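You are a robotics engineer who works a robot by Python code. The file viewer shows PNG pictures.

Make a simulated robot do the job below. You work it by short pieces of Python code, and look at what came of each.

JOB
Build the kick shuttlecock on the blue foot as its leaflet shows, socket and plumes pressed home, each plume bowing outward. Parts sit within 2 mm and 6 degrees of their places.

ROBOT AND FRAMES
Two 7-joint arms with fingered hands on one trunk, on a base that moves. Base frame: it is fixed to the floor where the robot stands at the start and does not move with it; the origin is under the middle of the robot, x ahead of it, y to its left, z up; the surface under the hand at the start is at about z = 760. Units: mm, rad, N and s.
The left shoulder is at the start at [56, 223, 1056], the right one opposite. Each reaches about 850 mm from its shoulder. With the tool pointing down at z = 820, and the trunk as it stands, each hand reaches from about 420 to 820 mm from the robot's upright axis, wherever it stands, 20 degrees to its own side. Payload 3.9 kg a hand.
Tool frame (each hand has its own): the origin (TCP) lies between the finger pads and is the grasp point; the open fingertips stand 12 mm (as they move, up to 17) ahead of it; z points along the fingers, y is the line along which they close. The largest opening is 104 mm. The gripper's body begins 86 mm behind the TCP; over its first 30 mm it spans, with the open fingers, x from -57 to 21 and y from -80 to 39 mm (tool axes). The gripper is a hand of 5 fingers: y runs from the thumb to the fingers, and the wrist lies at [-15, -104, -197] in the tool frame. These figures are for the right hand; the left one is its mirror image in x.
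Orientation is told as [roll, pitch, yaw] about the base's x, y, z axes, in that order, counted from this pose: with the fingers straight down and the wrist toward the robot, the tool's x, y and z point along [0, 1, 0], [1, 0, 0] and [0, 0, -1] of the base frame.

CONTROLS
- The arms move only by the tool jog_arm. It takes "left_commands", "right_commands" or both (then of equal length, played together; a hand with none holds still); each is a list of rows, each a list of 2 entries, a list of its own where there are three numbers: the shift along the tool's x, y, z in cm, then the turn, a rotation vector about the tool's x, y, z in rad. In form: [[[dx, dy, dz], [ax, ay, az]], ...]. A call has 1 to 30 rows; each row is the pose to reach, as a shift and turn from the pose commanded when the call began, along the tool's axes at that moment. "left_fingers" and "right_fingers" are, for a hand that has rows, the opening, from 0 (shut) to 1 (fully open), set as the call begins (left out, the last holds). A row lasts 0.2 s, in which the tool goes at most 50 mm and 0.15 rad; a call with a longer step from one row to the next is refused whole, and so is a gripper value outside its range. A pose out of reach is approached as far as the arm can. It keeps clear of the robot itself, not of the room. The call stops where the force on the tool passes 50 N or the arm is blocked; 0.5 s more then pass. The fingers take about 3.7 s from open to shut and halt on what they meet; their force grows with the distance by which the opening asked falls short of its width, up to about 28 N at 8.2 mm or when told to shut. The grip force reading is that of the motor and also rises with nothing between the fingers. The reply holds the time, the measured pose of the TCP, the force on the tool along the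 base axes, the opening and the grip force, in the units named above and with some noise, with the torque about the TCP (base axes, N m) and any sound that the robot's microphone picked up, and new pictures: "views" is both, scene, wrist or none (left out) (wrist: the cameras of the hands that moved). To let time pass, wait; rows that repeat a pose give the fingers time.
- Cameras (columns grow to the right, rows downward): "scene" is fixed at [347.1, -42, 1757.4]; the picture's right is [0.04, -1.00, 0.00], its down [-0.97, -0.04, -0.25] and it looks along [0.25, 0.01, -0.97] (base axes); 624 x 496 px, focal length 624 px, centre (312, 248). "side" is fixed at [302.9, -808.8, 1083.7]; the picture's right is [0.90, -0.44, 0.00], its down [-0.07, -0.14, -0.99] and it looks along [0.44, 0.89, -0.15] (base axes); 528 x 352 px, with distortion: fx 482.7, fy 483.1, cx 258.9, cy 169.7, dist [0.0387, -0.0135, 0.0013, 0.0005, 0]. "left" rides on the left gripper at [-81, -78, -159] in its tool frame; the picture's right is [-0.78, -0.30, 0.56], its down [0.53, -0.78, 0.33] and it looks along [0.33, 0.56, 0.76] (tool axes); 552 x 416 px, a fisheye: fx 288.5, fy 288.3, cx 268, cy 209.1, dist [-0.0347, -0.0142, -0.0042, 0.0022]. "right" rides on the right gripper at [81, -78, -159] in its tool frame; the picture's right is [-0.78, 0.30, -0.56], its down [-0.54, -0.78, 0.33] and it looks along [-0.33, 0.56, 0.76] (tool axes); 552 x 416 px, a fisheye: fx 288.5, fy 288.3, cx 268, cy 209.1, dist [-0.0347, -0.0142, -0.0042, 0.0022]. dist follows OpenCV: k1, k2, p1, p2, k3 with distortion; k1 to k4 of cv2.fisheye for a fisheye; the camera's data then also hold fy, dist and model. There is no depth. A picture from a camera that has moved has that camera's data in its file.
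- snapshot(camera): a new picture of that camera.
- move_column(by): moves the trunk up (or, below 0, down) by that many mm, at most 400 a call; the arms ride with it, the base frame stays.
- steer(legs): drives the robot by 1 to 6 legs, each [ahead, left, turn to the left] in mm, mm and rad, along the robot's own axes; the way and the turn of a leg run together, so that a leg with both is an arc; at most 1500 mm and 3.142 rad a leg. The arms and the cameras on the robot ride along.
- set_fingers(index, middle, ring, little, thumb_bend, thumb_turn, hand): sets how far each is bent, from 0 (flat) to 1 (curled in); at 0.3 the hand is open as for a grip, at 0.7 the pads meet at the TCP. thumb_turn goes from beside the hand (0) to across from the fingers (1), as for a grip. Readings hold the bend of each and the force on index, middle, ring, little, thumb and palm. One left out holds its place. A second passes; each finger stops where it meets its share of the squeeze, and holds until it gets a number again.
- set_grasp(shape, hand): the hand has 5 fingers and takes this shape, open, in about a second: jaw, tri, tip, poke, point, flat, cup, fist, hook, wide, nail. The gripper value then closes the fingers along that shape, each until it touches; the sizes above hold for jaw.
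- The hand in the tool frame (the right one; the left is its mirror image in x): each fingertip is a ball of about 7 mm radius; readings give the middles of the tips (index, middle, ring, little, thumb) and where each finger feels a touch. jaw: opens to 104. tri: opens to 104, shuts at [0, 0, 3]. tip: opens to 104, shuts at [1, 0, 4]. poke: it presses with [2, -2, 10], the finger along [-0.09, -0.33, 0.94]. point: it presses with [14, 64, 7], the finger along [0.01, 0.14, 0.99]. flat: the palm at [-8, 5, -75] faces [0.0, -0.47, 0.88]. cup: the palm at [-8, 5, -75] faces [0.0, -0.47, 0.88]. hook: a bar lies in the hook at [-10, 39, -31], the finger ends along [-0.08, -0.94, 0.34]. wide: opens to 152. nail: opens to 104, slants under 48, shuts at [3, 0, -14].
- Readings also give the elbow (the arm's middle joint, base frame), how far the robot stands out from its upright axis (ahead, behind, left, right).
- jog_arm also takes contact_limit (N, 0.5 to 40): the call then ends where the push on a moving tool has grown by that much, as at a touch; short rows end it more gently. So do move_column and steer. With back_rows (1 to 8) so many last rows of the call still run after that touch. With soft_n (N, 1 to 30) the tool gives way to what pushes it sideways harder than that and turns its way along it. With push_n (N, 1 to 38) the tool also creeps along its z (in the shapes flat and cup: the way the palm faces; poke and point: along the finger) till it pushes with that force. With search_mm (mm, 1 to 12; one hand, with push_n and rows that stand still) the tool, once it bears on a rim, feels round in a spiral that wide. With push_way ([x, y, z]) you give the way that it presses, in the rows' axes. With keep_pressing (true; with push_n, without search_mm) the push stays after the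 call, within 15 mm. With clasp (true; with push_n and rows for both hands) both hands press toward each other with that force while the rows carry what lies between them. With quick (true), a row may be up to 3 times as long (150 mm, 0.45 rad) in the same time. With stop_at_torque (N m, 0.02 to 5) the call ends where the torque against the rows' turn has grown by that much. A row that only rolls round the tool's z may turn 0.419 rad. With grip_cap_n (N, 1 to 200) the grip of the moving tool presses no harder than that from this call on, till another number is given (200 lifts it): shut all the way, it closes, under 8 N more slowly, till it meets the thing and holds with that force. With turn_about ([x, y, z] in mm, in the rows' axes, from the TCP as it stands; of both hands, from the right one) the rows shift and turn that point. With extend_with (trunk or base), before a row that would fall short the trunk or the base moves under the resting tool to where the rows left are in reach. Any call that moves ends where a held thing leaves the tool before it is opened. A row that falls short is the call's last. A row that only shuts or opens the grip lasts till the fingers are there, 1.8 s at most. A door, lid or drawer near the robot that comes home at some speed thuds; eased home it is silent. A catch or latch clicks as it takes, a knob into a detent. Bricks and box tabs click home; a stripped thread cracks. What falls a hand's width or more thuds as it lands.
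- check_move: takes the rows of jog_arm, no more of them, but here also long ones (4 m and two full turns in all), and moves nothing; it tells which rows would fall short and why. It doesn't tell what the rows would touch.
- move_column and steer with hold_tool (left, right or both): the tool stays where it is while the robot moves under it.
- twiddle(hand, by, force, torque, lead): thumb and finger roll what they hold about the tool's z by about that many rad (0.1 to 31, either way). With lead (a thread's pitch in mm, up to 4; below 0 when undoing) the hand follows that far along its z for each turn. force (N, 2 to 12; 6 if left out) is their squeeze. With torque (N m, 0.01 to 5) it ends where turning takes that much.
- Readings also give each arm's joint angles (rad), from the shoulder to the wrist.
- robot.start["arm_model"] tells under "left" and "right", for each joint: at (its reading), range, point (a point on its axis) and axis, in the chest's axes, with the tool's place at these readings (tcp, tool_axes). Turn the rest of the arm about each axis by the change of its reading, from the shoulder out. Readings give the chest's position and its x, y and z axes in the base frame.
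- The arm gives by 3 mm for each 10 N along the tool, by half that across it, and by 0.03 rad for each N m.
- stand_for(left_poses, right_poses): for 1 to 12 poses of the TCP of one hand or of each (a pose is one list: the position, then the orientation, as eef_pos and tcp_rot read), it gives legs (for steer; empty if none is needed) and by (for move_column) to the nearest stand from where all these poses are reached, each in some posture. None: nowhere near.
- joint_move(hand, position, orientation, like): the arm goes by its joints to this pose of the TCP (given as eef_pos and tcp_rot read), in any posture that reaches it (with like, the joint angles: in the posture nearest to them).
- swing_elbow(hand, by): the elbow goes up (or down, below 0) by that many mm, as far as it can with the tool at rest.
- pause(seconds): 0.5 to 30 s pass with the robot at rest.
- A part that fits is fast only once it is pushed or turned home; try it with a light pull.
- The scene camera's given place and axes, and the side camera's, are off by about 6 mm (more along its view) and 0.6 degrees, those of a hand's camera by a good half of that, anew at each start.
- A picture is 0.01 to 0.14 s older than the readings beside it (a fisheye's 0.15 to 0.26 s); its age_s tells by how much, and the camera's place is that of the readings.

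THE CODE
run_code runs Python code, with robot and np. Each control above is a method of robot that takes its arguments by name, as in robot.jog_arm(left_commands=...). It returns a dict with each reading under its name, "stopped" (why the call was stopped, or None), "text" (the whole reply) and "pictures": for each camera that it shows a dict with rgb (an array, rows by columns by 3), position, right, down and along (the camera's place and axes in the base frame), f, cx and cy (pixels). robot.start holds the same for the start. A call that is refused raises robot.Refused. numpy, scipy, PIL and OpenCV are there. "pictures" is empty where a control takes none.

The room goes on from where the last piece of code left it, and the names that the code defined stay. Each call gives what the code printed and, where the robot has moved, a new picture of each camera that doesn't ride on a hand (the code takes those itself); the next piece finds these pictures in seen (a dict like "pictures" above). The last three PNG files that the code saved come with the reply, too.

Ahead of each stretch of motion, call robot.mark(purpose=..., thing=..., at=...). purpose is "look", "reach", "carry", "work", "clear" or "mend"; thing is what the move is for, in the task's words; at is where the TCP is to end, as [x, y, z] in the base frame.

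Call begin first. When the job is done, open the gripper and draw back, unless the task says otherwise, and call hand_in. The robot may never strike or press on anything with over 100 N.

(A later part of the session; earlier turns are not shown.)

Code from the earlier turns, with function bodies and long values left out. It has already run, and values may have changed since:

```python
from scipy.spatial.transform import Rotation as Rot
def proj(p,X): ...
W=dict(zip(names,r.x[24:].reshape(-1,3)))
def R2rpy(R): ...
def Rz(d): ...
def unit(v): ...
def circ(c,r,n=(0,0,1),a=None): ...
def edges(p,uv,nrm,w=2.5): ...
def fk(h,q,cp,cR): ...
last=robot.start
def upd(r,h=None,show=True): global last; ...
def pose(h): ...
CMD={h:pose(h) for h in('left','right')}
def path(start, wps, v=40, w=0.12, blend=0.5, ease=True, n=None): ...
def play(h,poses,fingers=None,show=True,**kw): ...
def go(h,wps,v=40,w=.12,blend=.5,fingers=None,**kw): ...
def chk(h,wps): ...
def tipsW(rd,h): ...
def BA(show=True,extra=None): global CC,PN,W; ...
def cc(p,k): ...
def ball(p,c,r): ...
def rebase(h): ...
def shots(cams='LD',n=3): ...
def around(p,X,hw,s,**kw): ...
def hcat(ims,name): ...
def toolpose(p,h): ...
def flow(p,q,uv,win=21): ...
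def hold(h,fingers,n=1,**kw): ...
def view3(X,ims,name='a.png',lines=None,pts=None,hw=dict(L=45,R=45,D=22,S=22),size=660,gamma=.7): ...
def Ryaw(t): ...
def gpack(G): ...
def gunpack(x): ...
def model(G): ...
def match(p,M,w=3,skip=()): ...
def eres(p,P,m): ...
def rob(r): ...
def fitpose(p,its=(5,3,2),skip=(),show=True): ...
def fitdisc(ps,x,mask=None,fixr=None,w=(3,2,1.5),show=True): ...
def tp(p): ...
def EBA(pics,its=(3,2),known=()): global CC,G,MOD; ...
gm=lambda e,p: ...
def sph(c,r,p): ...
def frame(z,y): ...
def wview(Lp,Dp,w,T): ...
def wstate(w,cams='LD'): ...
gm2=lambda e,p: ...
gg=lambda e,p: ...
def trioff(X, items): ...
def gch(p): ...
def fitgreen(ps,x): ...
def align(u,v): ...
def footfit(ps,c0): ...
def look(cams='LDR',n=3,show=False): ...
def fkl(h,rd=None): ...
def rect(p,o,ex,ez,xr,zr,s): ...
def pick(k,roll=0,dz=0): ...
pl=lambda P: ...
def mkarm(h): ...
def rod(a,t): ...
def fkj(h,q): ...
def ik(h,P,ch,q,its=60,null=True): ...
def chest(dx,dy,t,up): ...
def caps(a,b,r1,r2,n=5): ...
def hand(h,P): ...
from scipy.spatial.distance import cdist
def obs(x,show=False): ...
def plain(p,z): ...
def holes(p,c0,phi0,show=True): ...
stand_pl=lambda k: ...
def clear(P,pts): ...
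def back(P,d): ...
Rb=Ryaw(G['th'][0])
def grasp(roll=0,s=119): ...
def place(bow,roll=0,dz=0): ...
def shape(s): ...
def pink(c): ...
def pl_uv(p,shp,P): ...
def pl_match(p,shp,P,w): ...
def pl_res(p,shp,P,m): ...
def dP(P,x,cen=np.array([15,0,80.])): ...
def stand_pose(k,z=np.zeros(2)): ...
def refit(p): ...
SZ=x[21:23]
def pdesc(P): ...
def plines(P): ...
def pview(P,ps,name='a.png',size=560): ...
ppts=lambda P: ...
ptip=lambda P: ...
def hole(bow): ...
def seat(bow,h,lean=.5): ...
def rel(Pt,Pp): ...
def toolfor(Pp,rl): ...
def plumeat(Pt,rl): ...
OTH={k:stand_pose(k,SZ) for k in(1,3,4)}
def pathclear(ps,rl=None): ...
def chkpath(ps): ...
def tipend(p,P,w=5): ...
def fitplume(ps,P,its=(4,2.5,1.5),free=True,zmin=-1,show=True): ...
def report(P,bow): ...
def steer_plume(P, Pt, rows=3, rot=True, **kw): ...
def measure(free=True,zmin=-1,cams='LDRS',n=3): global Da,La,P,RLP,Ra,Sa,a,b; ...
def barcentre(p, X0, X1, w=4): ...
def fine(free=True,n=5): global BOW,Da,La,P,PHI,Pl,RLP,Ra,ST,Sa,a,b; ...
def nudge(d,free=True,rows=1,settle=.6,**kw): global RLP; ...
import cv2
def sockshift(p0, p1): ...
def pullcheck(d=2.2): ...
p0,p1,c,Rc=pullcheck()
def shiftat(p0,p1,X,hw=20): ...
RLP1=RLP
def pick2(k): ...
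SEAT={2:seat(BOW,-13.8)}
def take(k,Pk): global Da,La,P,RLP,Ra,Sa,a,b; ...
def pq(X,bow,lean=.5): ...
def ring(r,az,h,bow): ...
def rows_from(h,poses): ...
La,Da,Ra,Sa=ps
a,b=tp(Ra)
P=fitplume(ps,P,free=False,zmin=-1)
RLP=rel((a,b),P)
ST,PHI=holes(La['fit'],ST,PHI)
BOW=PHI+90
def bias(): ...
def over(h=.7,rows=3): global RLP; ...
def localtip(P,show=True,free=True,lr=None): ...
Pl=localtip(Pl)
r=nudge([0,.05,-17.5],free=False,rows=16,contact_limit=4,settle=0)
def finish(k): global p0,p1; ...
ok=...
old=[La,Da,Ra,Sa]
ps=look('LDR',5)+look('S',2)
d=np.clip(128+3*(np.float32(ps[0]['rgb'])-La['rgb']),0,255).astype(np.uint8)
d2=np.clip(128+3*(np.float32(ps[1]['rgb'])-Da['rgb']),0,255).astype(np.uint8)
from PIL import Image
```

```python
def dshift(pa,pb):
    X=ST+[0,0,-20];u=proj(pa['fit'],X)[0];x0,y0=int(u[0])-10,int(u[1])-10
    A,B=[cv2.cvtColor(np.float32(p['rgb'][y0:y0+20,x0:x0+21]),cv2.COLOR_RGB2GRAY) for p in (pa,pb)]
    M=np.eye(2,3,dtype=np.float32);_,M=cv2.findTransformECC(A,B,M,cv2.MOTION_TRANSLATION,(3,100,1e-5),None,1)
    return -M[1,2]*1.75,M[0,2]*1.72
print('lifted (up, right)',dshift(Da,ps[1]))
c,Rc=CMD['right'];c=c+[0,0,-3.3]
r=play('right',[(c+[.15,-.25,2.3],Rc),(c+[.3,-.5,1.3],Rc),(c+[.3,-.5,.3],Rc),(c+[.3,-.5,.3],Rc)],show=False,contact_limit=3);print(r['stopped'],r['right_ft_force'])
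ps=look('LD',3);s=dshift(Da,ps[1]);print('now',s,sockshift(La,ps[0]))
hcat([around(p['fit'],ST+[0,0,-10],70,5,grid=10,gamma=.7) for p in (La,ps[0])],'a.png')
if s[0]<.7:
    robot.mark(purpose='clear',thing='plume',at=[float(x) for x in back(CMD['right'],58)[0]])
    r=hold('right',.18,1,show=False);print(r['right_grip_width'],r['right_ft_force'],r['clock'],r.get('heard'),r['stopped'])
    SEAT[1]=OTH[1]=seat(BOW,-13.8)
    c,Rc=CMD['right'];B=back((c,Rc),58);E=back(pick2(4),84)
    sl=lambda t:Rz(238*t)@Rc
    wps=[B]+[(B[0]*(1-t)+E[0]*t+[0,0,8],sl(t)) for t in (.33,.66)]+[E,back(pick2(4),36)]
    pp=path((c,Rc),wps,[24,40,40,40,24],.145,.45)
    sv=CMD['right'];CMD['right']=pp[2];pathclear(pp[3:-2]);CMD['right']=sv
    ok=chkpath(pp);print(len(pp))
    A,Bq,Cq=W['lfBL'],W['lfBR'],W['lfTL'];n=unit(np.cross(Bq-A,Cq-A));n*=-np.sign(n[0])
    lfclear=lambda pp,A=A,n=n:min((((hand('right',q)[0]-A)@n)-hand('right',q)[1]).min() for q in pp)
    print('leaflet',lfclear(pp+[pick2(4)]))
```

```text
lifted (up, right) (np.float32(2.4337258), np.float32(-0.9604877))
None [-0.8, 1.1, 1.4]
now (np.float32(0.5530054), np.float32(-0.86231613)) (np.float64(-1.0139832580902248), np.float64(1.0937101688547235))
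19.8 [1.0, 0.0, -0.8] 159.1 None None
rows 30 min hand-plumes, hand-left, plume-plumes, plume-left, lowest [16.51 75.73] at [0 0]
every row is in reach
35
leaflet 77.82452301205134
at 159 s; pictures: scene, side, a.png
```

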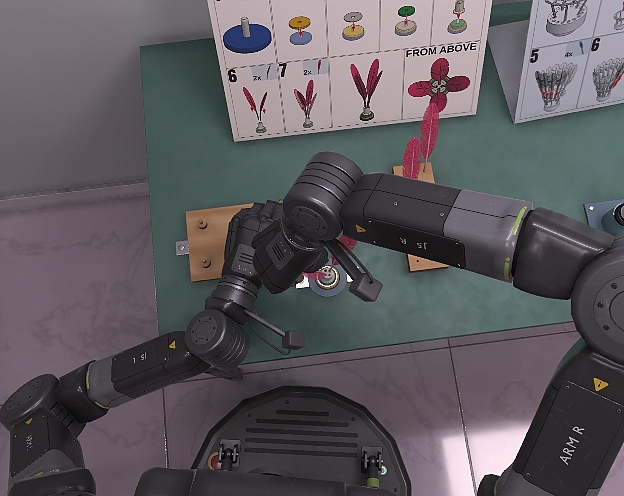

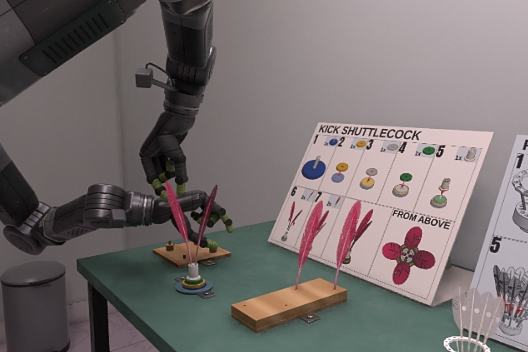

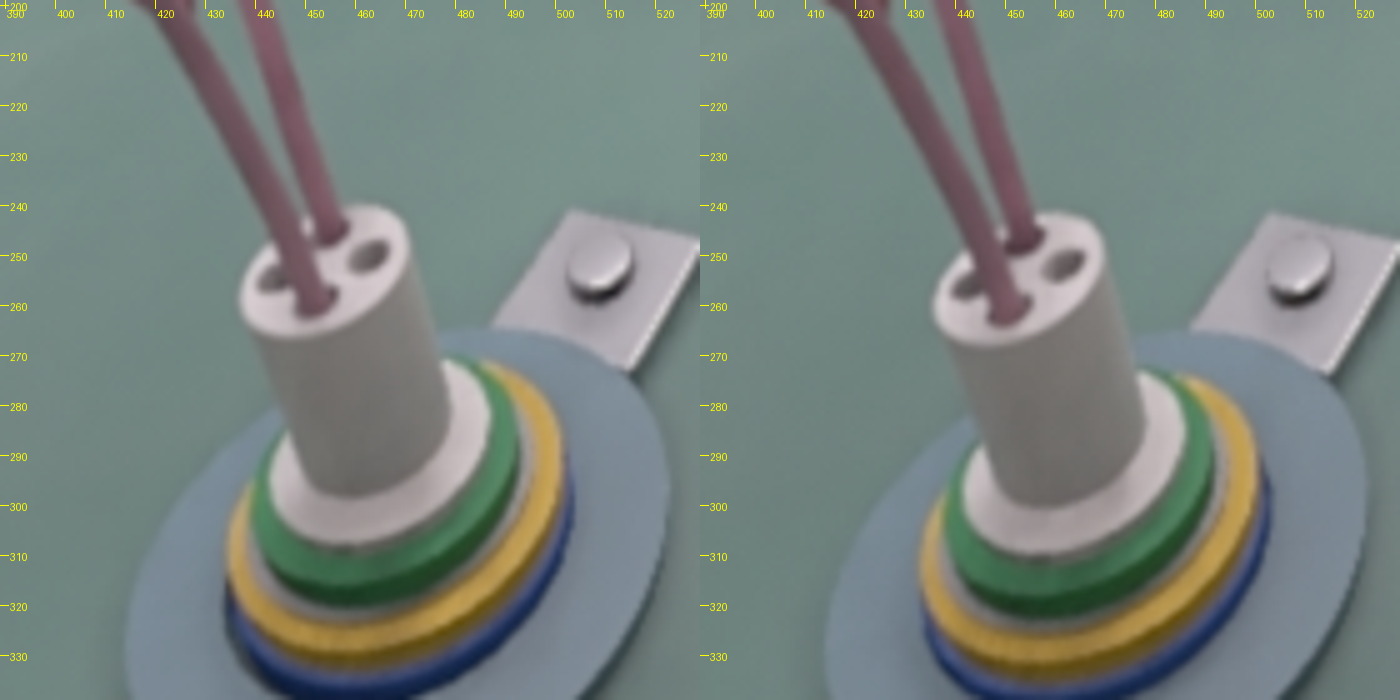

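```python
def arrive(k):
    global ps,La,Da,Ra,Sa,ST,PHI
    robot.mark(purpose='reach',thing='plume',at=[float(x) for x in pick2(k)[0]])
    r=play('right',pp+[pp[-1]],show=False);print(r['stopped'],r.get('heard'),r['right_joint angles'])
    ps=look('LDRS',4);La,Da,Ra,Sa=ps
    print(tp(Ra)[0],CMD['right'][0],pose('right')[0],R2rpy(tp(Ra)[1]),R2rpy(CMD['right'][1]))
    Pk=fitplume(ps,stand_pose(k,SZ),free=False,zmin=14);pview(Pk,[Sa,Da,Ra],'b.png');return Pk
P4=arrive(4)
st,ph=holes(La['fit'],ST+[-.3,.6,0],PHI)
hcat([around(La['fit'],ST,28,14,grid=5,gamma=.7,lines=[proj(La['fit'],circ(st+Rz(ph+90*k)@[4.6,0,0],2.15)) for k in range(4)]),around(Sa['fit'],ST+[0,0,30],56,7,grid=10,gamma=.7)],'a.png')
```

```text
None None [1.958, 0.265, -1.799, 0.689, -1.431, 1.482, -2.719]
[ 798.55 -193.28  930.49] [ 797.85 -192.97  930.08] [ 799.2 -194.6  930.5] [-0.06  0.45 -0.05] [-0.06  0.45 -0.04]
plume fit [('L', 10, 1, 0.6), ('D', 13, 60, 0.3), ('R', 0, 51, 0.4), ('S', 15, 54, 0.3)] [-0.63  0.84  0.75] [-0.67 -0.71 -0.59]
holes [553.02 -47.01] 42.07606417455483 [4.62 2.18] 70 0.7988770006637013
at 167 s; pictures: scene, side, b.png, a.png
```

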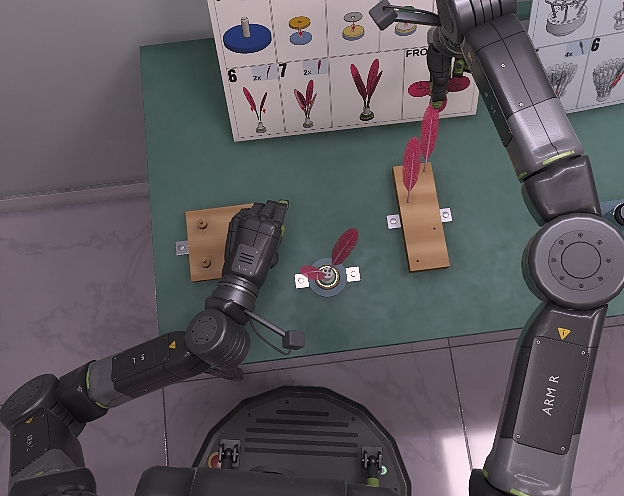

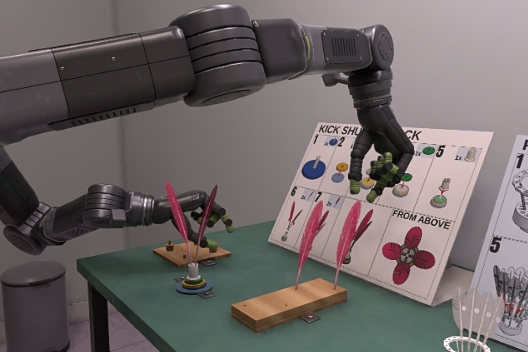

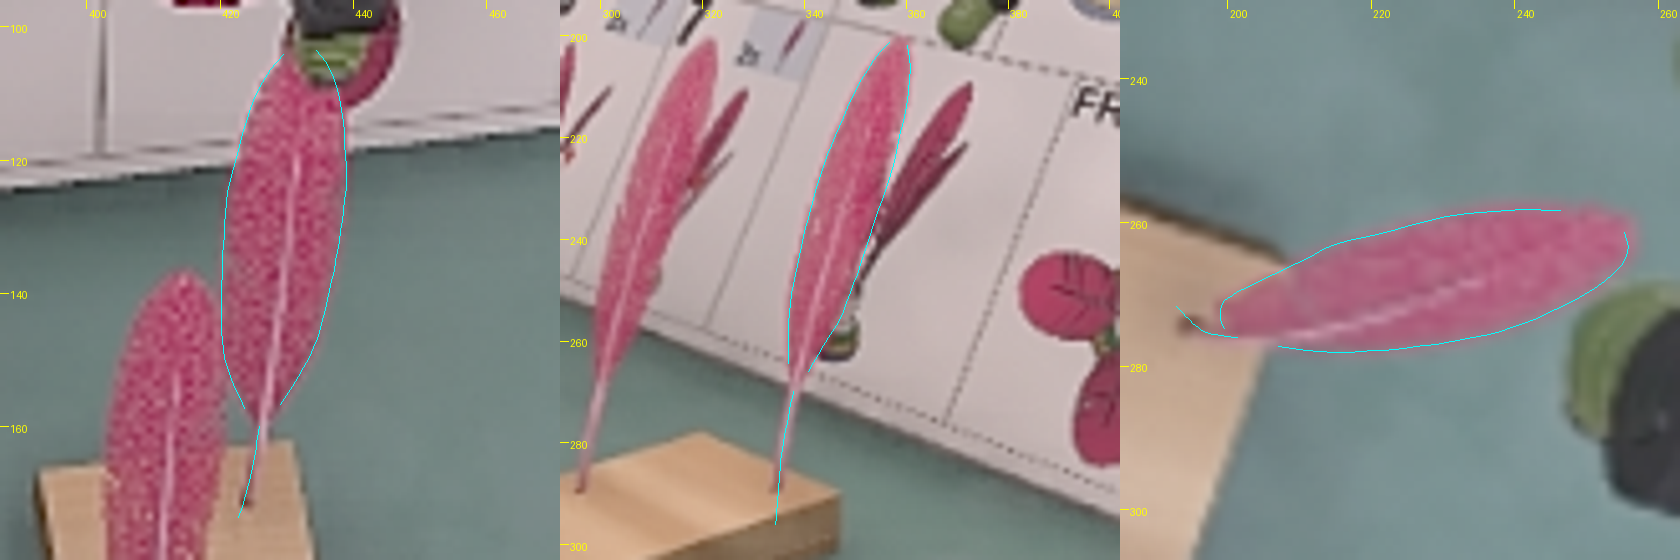

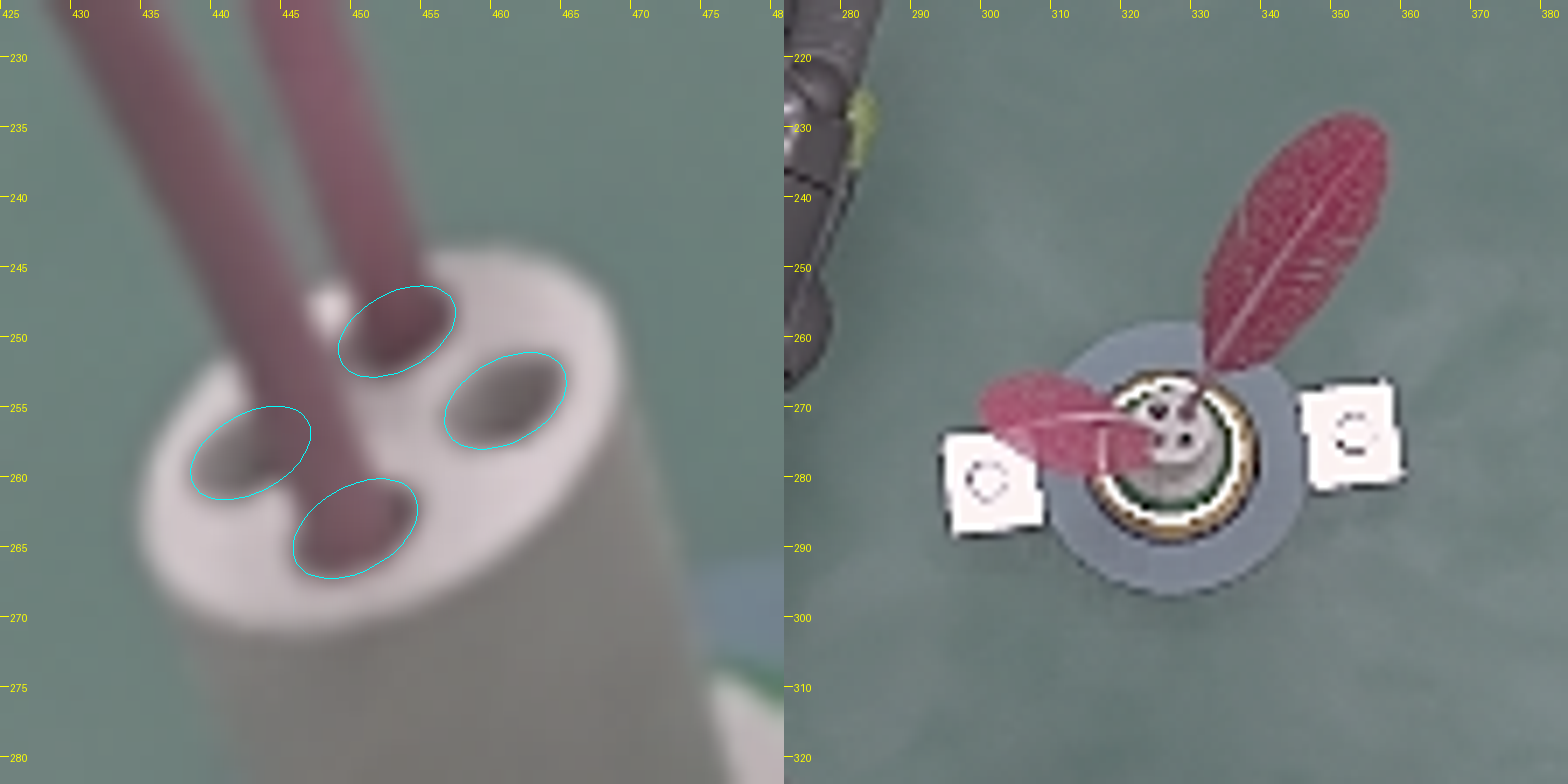

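```python
ST,PHI=st,ph
for k,bw in ((2,PHI-90),(1,PHI+90)):
    Q=fitplume([Da,Sa],seat(bw,-13.8),free=False,zmin=17,show=False);report(Q,bw)
    Q=fitplume([La,Da,Sa],seat(bw,-13.8),free=False,zmin=17,show=False);report(Q,bw);SEAT[k]=OTH[k]=seat(bw,-13.8)
OTH.pop(4,None);BOW=PHI
pathclear([pick2(4)]);ok=chkpath([pick2(4),(pick2(4)[0]+[0,0,48],pick2(4)[1])])
def liftout(Pk,out):
    global ps,La,Da,Ra,Sa,a,b,P,RLP
    c,Rc=CMD['right'];RLP=rel(CMD['right'],Pk)
    robot.mark(purpose='carry',thing='plume',at=[float(x) for x in toolfor(seat(BOW,-14),RLP)[0]])
    pp=path(CMD['right'],[(c+[0,0,24],Rc),(c+out,Rc)],[11,22],.14,.4)
    r=play('right',pp+[pp[-1]],show=False);print(r['stopped'],r['right_ft_force'],r['right_finger forces'],r.get('heard'))
    ps=look('LDRS',3);La,Da,Ra,Sa=ps;a,b=tp(Ra);print(a,CMD['right'][0])
    P=plumeat((a,b),RLP)
    for i in range(2):P=fitplume([Da,Ra,Sa],P,free=False,zmin=-1)
    pview(P,[Sa,Da,Ra],'b.png');rl=rel((a,b),P);print(rl[0],RLP[0],np.degrees(Rot.from_matrix(RLP1[1].T@rl[1]).as_rotvec()));RLP=rl
if ok:
    r=take(4,P4)
    if not r['stopped'] and r['right_finger forces'][0]>4: liftout(P4,[0,0,48])
```

```text
tip-hole (radial,tangential,up) [  0.5   -0.2  -13.47] lean [0.65 0.3 ] twist -3.1
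tip-hole (radial,tangential,up) [  0.68  -0.28 -12.94] lean [0.6  0.37] twist -3.2
tip-hole (radial,tangential,up) [  0.68   0.7  -13.47] lean [0.51 0.6 ] twist -0.0
tip-hole (radial,tangential,up) [  1.34  -0.34 -13.86] lean [0.36 0.78] twist 0.4
rows 1 min hand-plumes, hand-left, plume-plumes, plume-left, lowest [ 31.92 246.75] at [0 0]
every row is in reach
None [-0.8, 0.8, -0.1] [0.0, 0.0, 0.0, 0.1, 0.1, 0.0]
None 170.6 [-0.1, 0.6, 1.0] [5.3, 0.0, 0.0, 0.0, 5.4, 0.0] [[2.4, 3.7, 2.8], [-9.9, -3.3, -54.0], [-23.9, -7.1, -63.1], [-36.4, -8.1, -68.5], [-0.1, -8.1, 2.4]] [[1.0, -0.8, 3.2], None, None, None, [0.9, -1.7, 1.7]]
None [-0.1, -0.8, 0.1] [5.3, 0.0, 0.1, 0.0, 5.4, 0.0] None
[ 780.12 -192.53  946.53] [ 780.76 -193.14  946.78]
plume fit [('D', 20, 57, 0.6), ('R', 13, 51, 0.2), ('S', 21, 54, 0.4)] [-2.55  2.09  2.71] [-1.65  0.44 -2.24]
plume fit [('D', 20, 56, 0.6), ('R', 13, 51, 0.3), ('S', 21, 53, 0.4)] [0.01 0.03 0.11] [-0.03  0.    0.02]
[ -2.17  15.3  135.82] [ -2.25  19.24 137.31] [-2.37  1.42 -2.79]
at 172 s; pictures: scene, side, b.png
```

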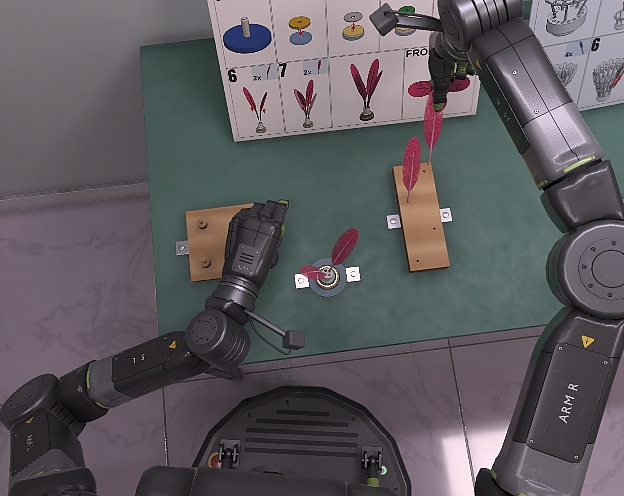

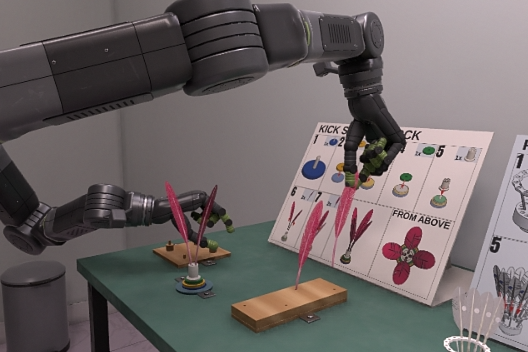

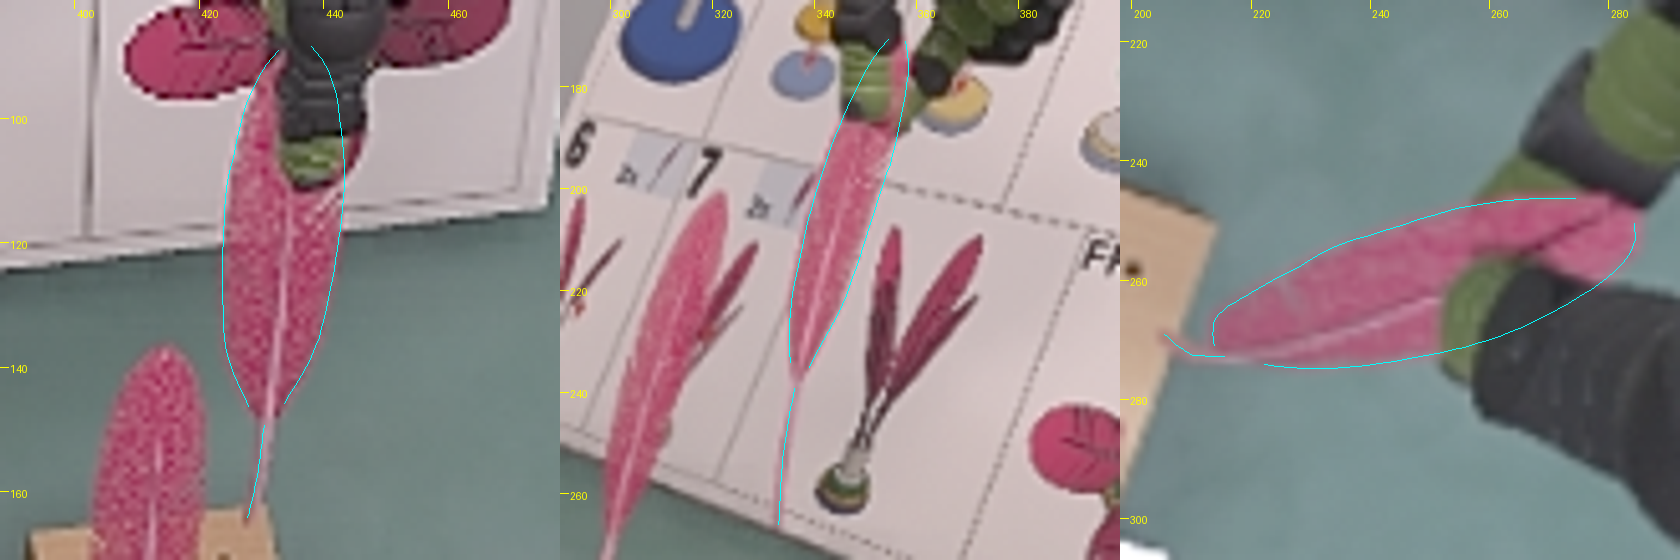

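```python
CMD['right']=(a,CMD['right'][1]);c,Rc=CMD['right']
wps=[(c+Rb@[0,72,0],Rc),ring(62,5,10,28),ring(30,BOW-8,8,BOW),ring(10,BOW,5,BOW)]
pp=path(CMD['right'],wps,[32,35,25,14],.14,.5);pathclear(pp,RLP);ok=chkpath(pp+[toolfor(seat(BOW,-15),RLP)]);print(lfclear(pp))
O=np.concatenate([ppts(Q) for Q in OTH.values()])
print([round(float(cdist(ppts(plumeat(q,RLP)),O).min()),1) for q in pp])
print([round(float(cdist(ppts(seat(BOW,h)),O).min()),1) for h in (5,0,-5,-10,-14)])
sv=CMD['right'];CMD['right']=pp[-1];pathclear([toolfor(seat(BOW,-15),RLP)],RLP);CMD['right']=sv
```

```text
rows 12 min hand-plumes, hand-left, plume-plumes, plume-left, lowest [ 32.9   46.18  11.12  32.41 806.55] at [ 2 10 11  9 11]
every row is in reach
103.50984155802247
[20.5, 14.6, 20.0, 33.3, 56.8, 82.4, 59.0, 41.2, 28.6, 19.9, 13.1, 11.1]
[6.7, 6.6, 6.5, 6.5, 6.5]
rows 1 min hand-plumes, hand-left, plume-plumes, plume-left, lowest [ 28.71  35.93   6.57  40.42 786.55] at [0 0 0 0 0]
at 172 s; pictures: scene, side
```

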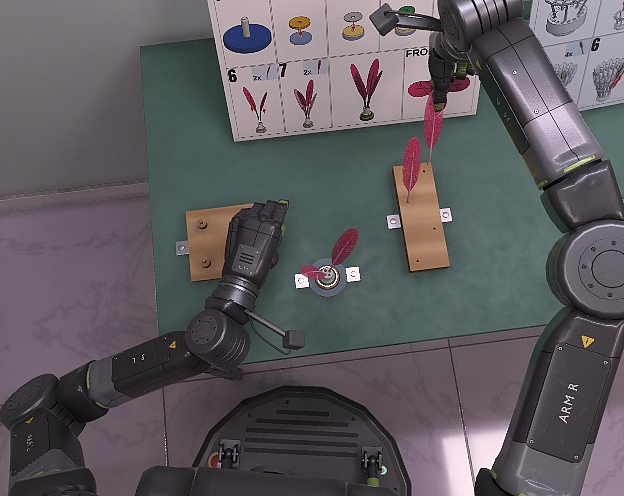

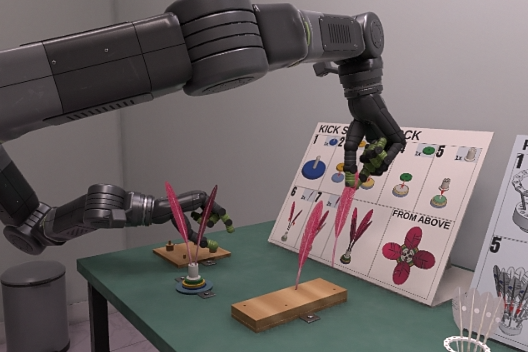

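```python
BG=look('LD',8)
wps=[(c+Rb@[12,74,0],Rc),ring(62,5,10,28),ring(32,BOW-14,8,BOW),ring(15,BOW-12,4.5,BOW)]
pp=path(CMD['right'],wps,[32,35,25,14],.14,.5);pathclear(pp,RLP);ok=chkpath(pp)
if ok:
    r=play('right',pp,show=False);print(r['stopped'],r['right_ft_force'],r['right_finger forces'],r.get('heard'),r['right_joint angles'])
    r2=robot.pause(seconds=.5);upd(r2,'right',False)
    measure()
```

```text
rows 12 min hand-plumes, hand-left, plume-plumes, plume-left, lowest [ 36.21  46.66  12.74  32.96 806.05] at [ 1 10 11  9 11]
every row is in reach
None [-0.1, -0.7, -1.0] [5.5, 0.0, 0.1, 0.0, 5.5, 0.1] None [2.073, 0.386, -1.676, 1.716, -1.435, 1.347, -2.4]
by hand: tip-hole (radial,tangential,up) [ 9.07 -5.43  4.44] lean [0.63 0.32] twist 0.1
plume fit [('L', 14, 30, 0.8), ('D', 4, 40, 0.7), ('R', 11, 51, 0.4), ('S', 20, 53, 0.4)] [-0.64  0.11  0.8 ] [0.52 0.77 0.46]
tip-hole (radial,tangential,up) [ 7.56 -4.3   5.46] lean [ 1.4 -0.2] twist 0.5
at 175 s; pictures: scene, side, a.png, b.png
```

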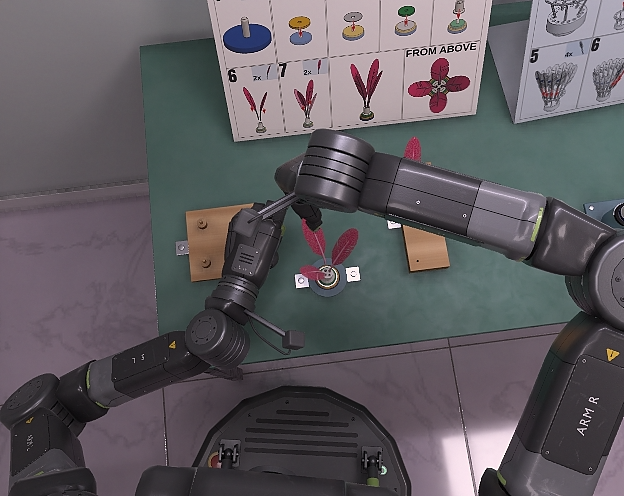

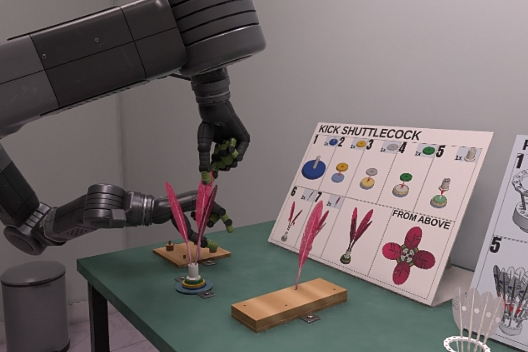

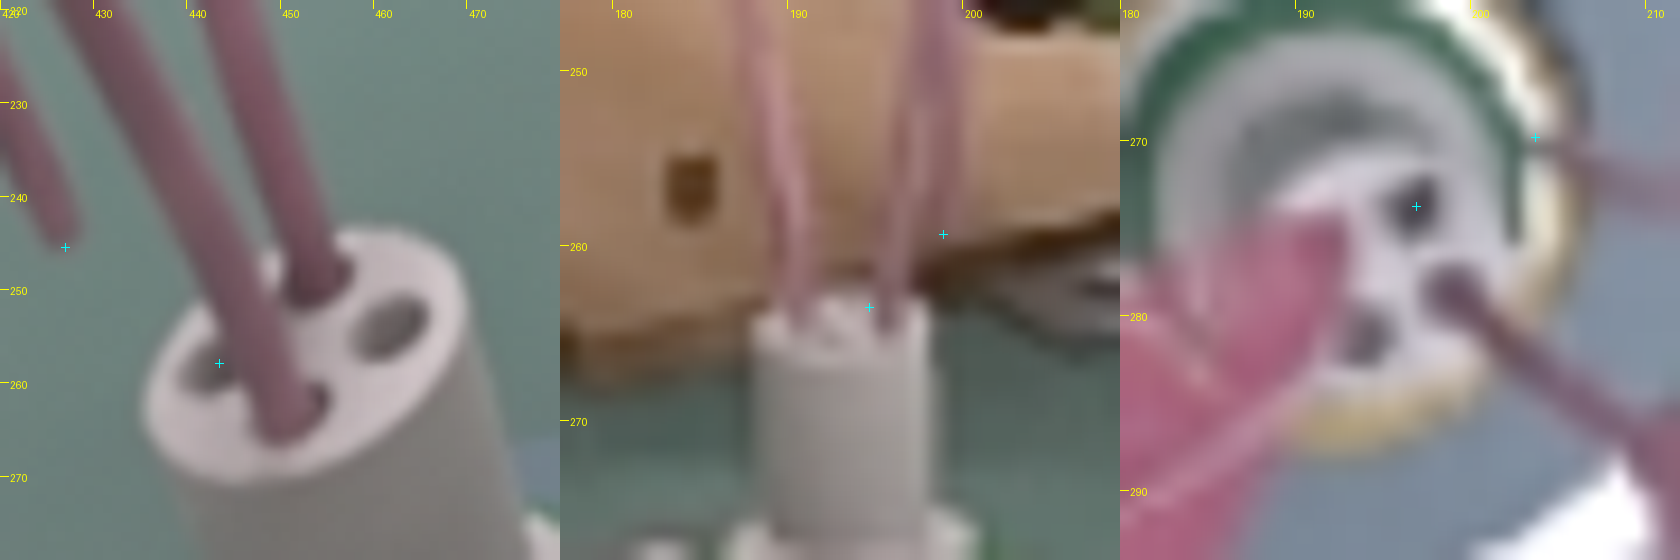

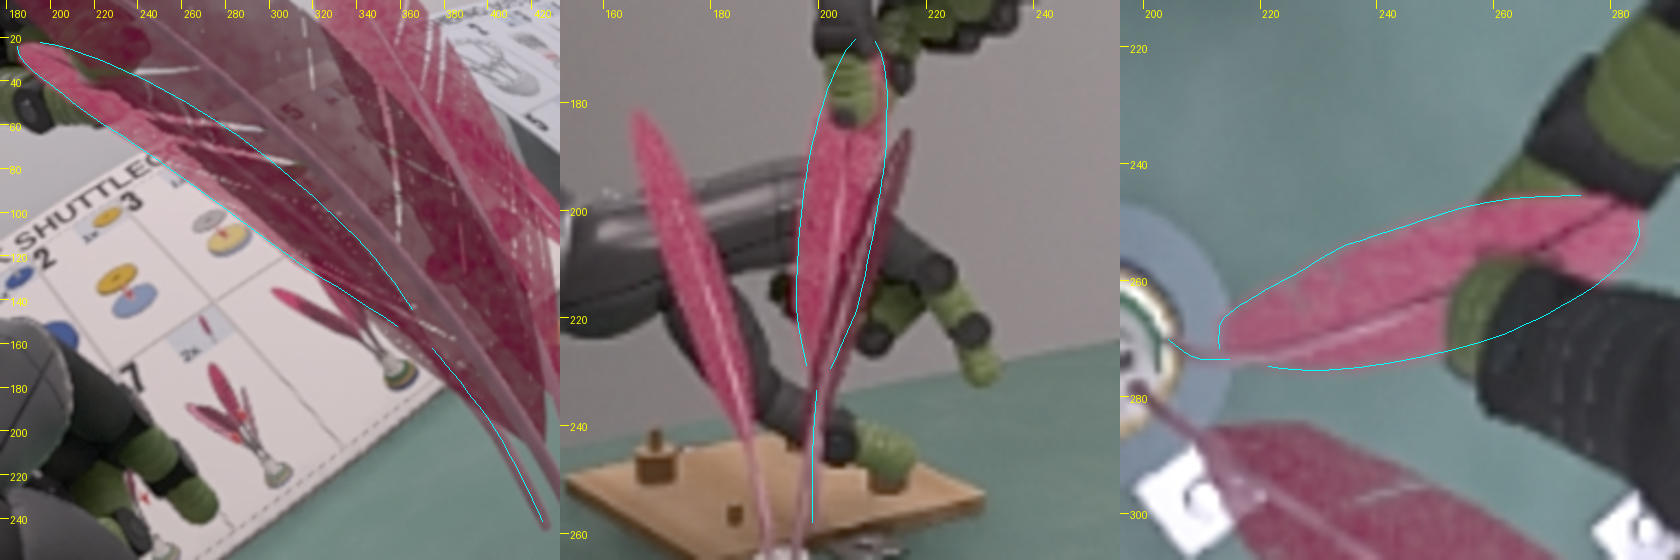

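```python
def diffpic(p,bg):
    q=dict(p['fit']);A,B=np.float32(p['fit']['rgb']),np.float32(bg['fit']['rgb'])
    q['rgb']=np.clip(128+(A-B),0,255);return q
def dview(name='c.png'):
    q=diffpic(Da,BG[1]);q2=dict(q);q2['rgb']=np.clip(128+4*(q['rgb']-128),0,255).astype(np.uint8)
    ql=np.r_[[ptip(Pl)+[0,0,.85]],plines(Pl)[0]]
    hcat([around(x,hole(BOW)+[0,0,16],14,20,grid=5,gamma=1,lines=[proj(q,l) for l in ls]) for x,ls in ((q2,[]),(q2,[ql,circ(hole(BOW),2.15)]))]+[around(Sa['fit'],hole(BOW)+[0,0,6],14,20,grid=5,gamma=.7,lines=[proj(Sa['fit'],l) for l in [ql]+[circ(hole(BOW+90*k),2.15) for k in range(4)]])],name)
    s=q['rgb']@[.0,-1,1.];u=proj(q,ptip(Pl))[0].astype(int)
    print('cols',np.arange(u[0]-4,u[0]+6))
    for y in range(u[1]-9,u[1]+3):
        pr=proj(q,ql);print(y,s[y,u[0]-4:u[0]+6].round(0),round(float(np.interp(y+.5,pr[::-1,1],pr[::-1,0])),2))
RLP=rel((a,b),P);LR=(0,7);fine(n=8);dview()
```

```text
by hand: tip-hole (radial,tangential,up) [ 7.56 -4.3   5.47] lean [ 1.4 -0.2] twist 0.5
fit:     tip-hole (radial,tangential,up) [ 7.52 -4.28  5.55] lean [ 1.42 -0.22] twist 0.7
local: tip-hole [ 7.4  -4.55  5.53] contrast [37.2, 5.0] 13.9
cols [195 196 197 198 199 200 201 202 203 204]
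250 [ 0.  3. 11. 23. 25. 17.  6.  1.  0. -1.] 198.93
251 [ 1.  4. 11. 22. 26. 17.  5.  1.  0.  0.] 198.94
252 [ 2.  3. 10. 21. 24. 16.  6.  0. -1.  0.] 198.95
253 [ 1.  3.  9. 19. 23. 15.  3.  0. -1.  0.] 198.95
254 [ 0.  3.  9. 19. 21. 14.  3.  0. -1.  0.] 198.96
255 [ 1.  3.  8. 18. 20. 12.  4.  0. -1.  0.] 198.97
256 [ 0.  2.  7. 17. 20. 11.  4. -1. -1. -1.] 198.98
257 [ 1.  3.  8. 15. 17. 10.  4. -1. -1. -1.] 198.99
258 [ 1.  2.  6. 13. 14.  9.  4.  0. -1. -1.] 199.0
259 [ 0.  2.  5.  9. 11.  7.  3.  0.  0. -1.] 199.0
260 [0. 0. 2. 4. 5. 2. 0. 0. 0. 0.] 199.0
261 [ 0.  0.  0.  1.  1.  1. -1. -1.  1. -1.] 199.0
at 175 s; pictures: a.png, b.png, c.png
```

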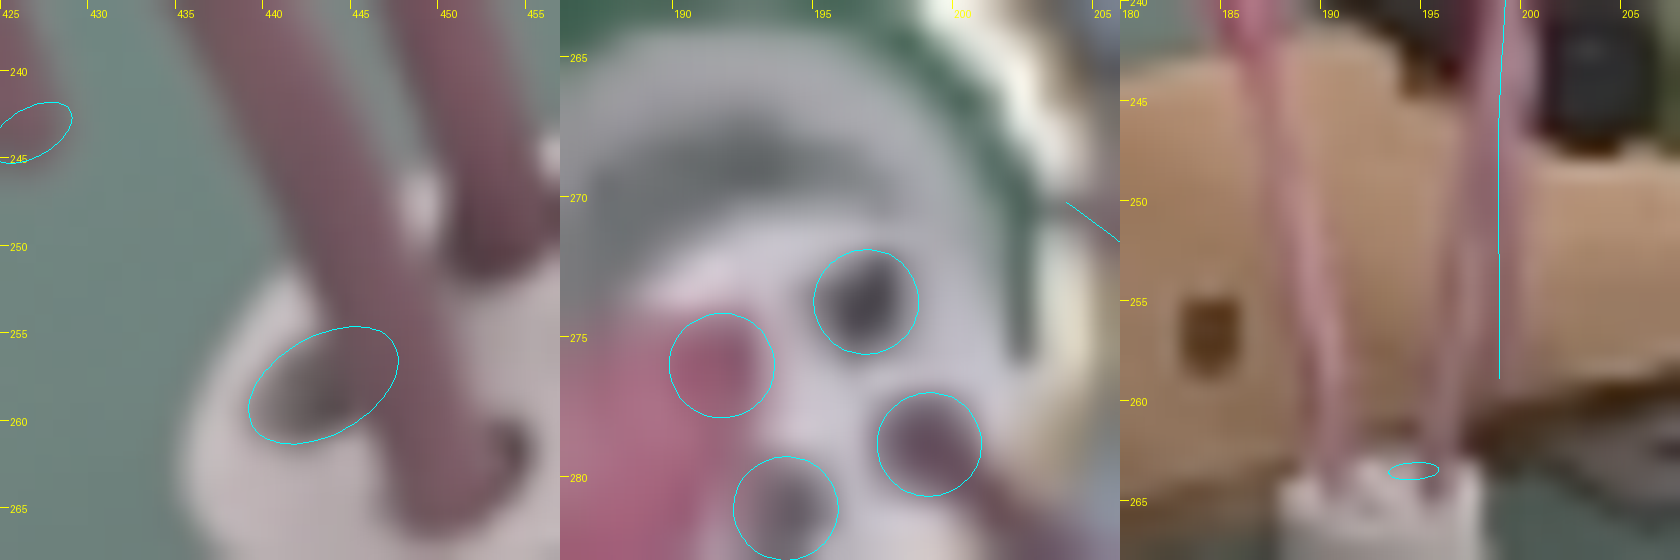

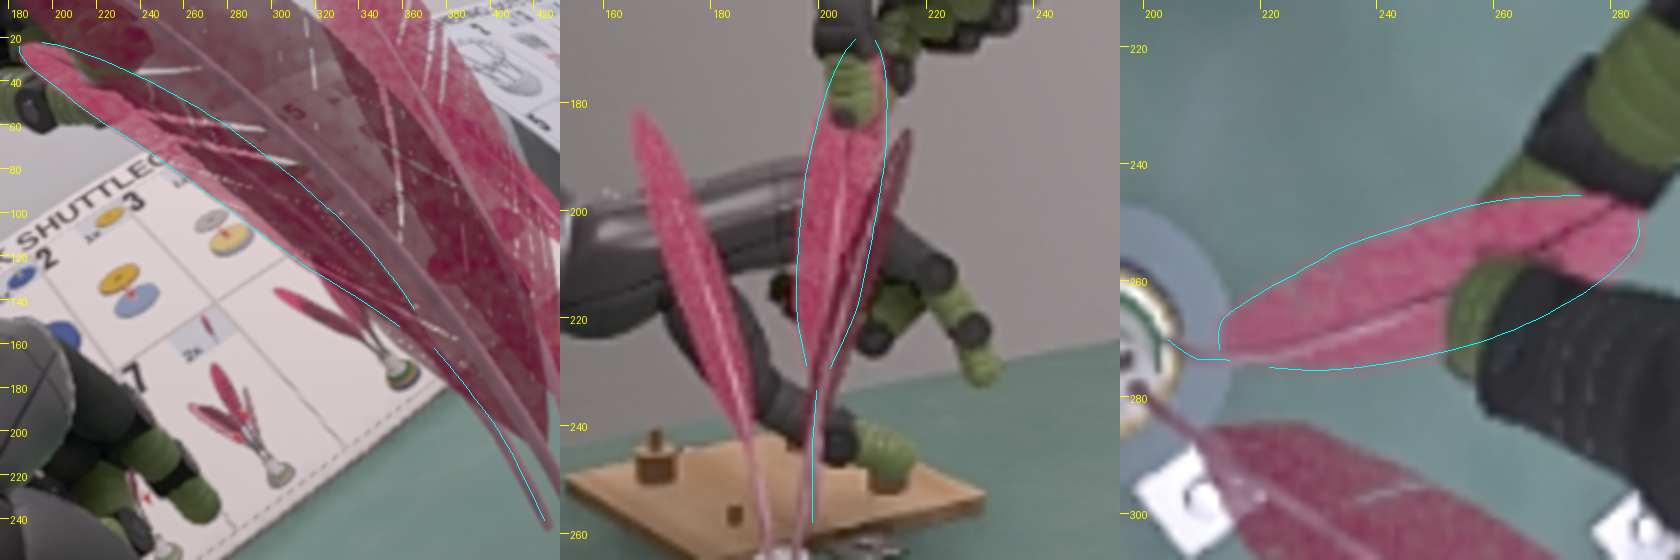

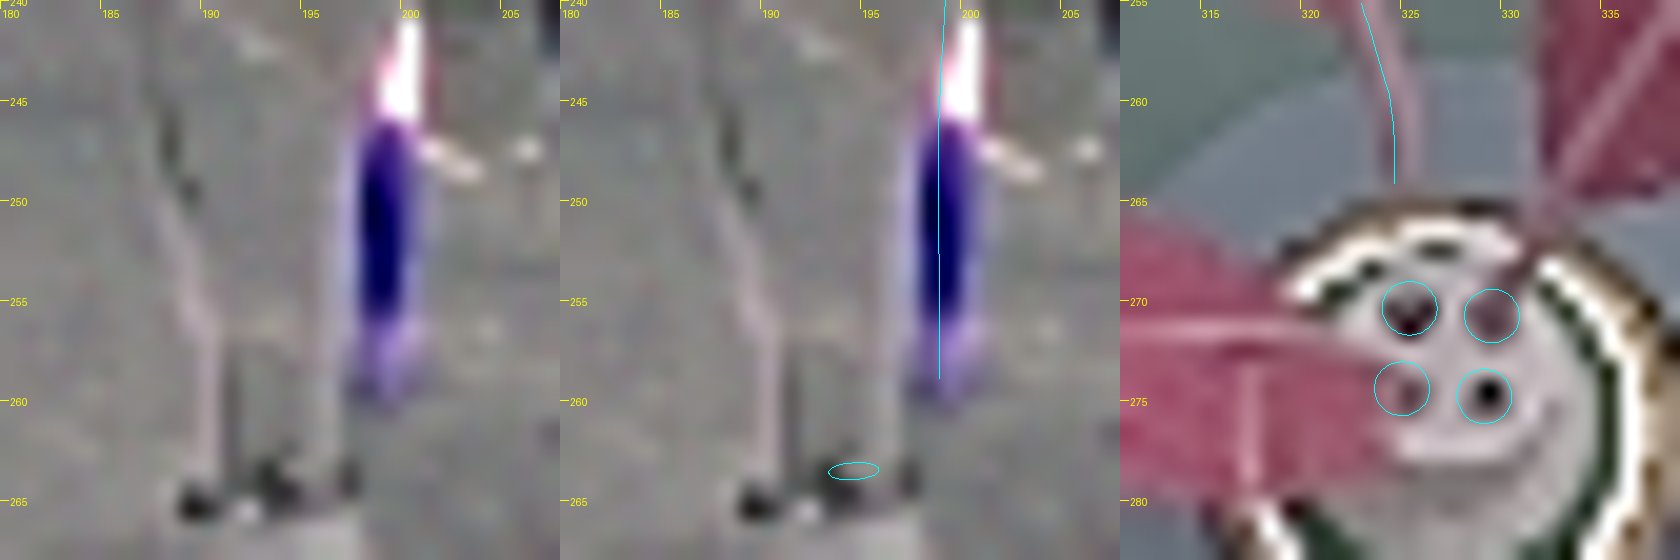

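```python
st,ph=holes(La['fit'],ST,PHI);print(st-ST)
Pl=(Pl[0]+.27*np.array([.93,-.37,-.7]),Pl[1])
Ra0,La0=Ra,La
LR=(-1.5,0)
over(1.0,rows=4);dview()
```

```text
holes [552.96 -47.08] 42.07365099108055 [4.63 2.16] 68 0.7589687696624094
[-0.06 -0.07  0.  ]
None [-1.0, 0.1, 0.3]
[-0.4, 0.4, -0.3]
by hand: tip-hole (radial,tangential,up) [0.18 1.   0.61] lean [ 0.61 -0.14] twist 0.1
fit:     tip-hole (radial,tangential,up) [ 1.01 -0.34 -0.06] lean [-0.06  0.88] twist 0.3
local: tip-hole [ 1.18 -1.74 -1.54] contrast [16.2, 7.3] 4.5
cols [191 192 193 194 195 196 197 198 199 200]
255 [ 3.  8. 16. 23. 20. 10.  2.  0.  1.  0.] 195.58
256 [ 1.  5. 14. 22. 18.  8.  1.  0.  1.  0.] 195.62
257 [ 2.  5. 14. 18. 15.  7.  2.  0. -2. -1.] 195.66
258 [ 0.  3. 12. 16. 13.  5.  2.  0. -1.  0.] 195.7
259 [ 1.  3. 11. 14.  9.  5.  2.  1.  0.  0.] 195.74
260 [ 2.  4. 10. 13.  9.  3.  1.  0.  1.  0.] 195.78
261 [ 2.  4.  8. 10.  7.  3.  1.  0.  1.  0.] 195.83
262 [ 0.  1.  4.  5.  3.  2.  0.  1. -1. -1.] 195.87
263 [ 0.  0.  1.  2.  1. -1.  1.  1.  1.  0.] 195.91
264 [-1.  0.  0.  0.  0.  1.  1.  0.  1.  0.] 195.93
265 [ 0.  0.  1.  1.  2.  1.  0.  1. -1.  0.] 195.93
266 [0. 0. 1. 0. 1. 2. 1. 1. 0. 0.] 195.93
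at 177 s; pictures: scene, side, a.png, b.png, c.png
```

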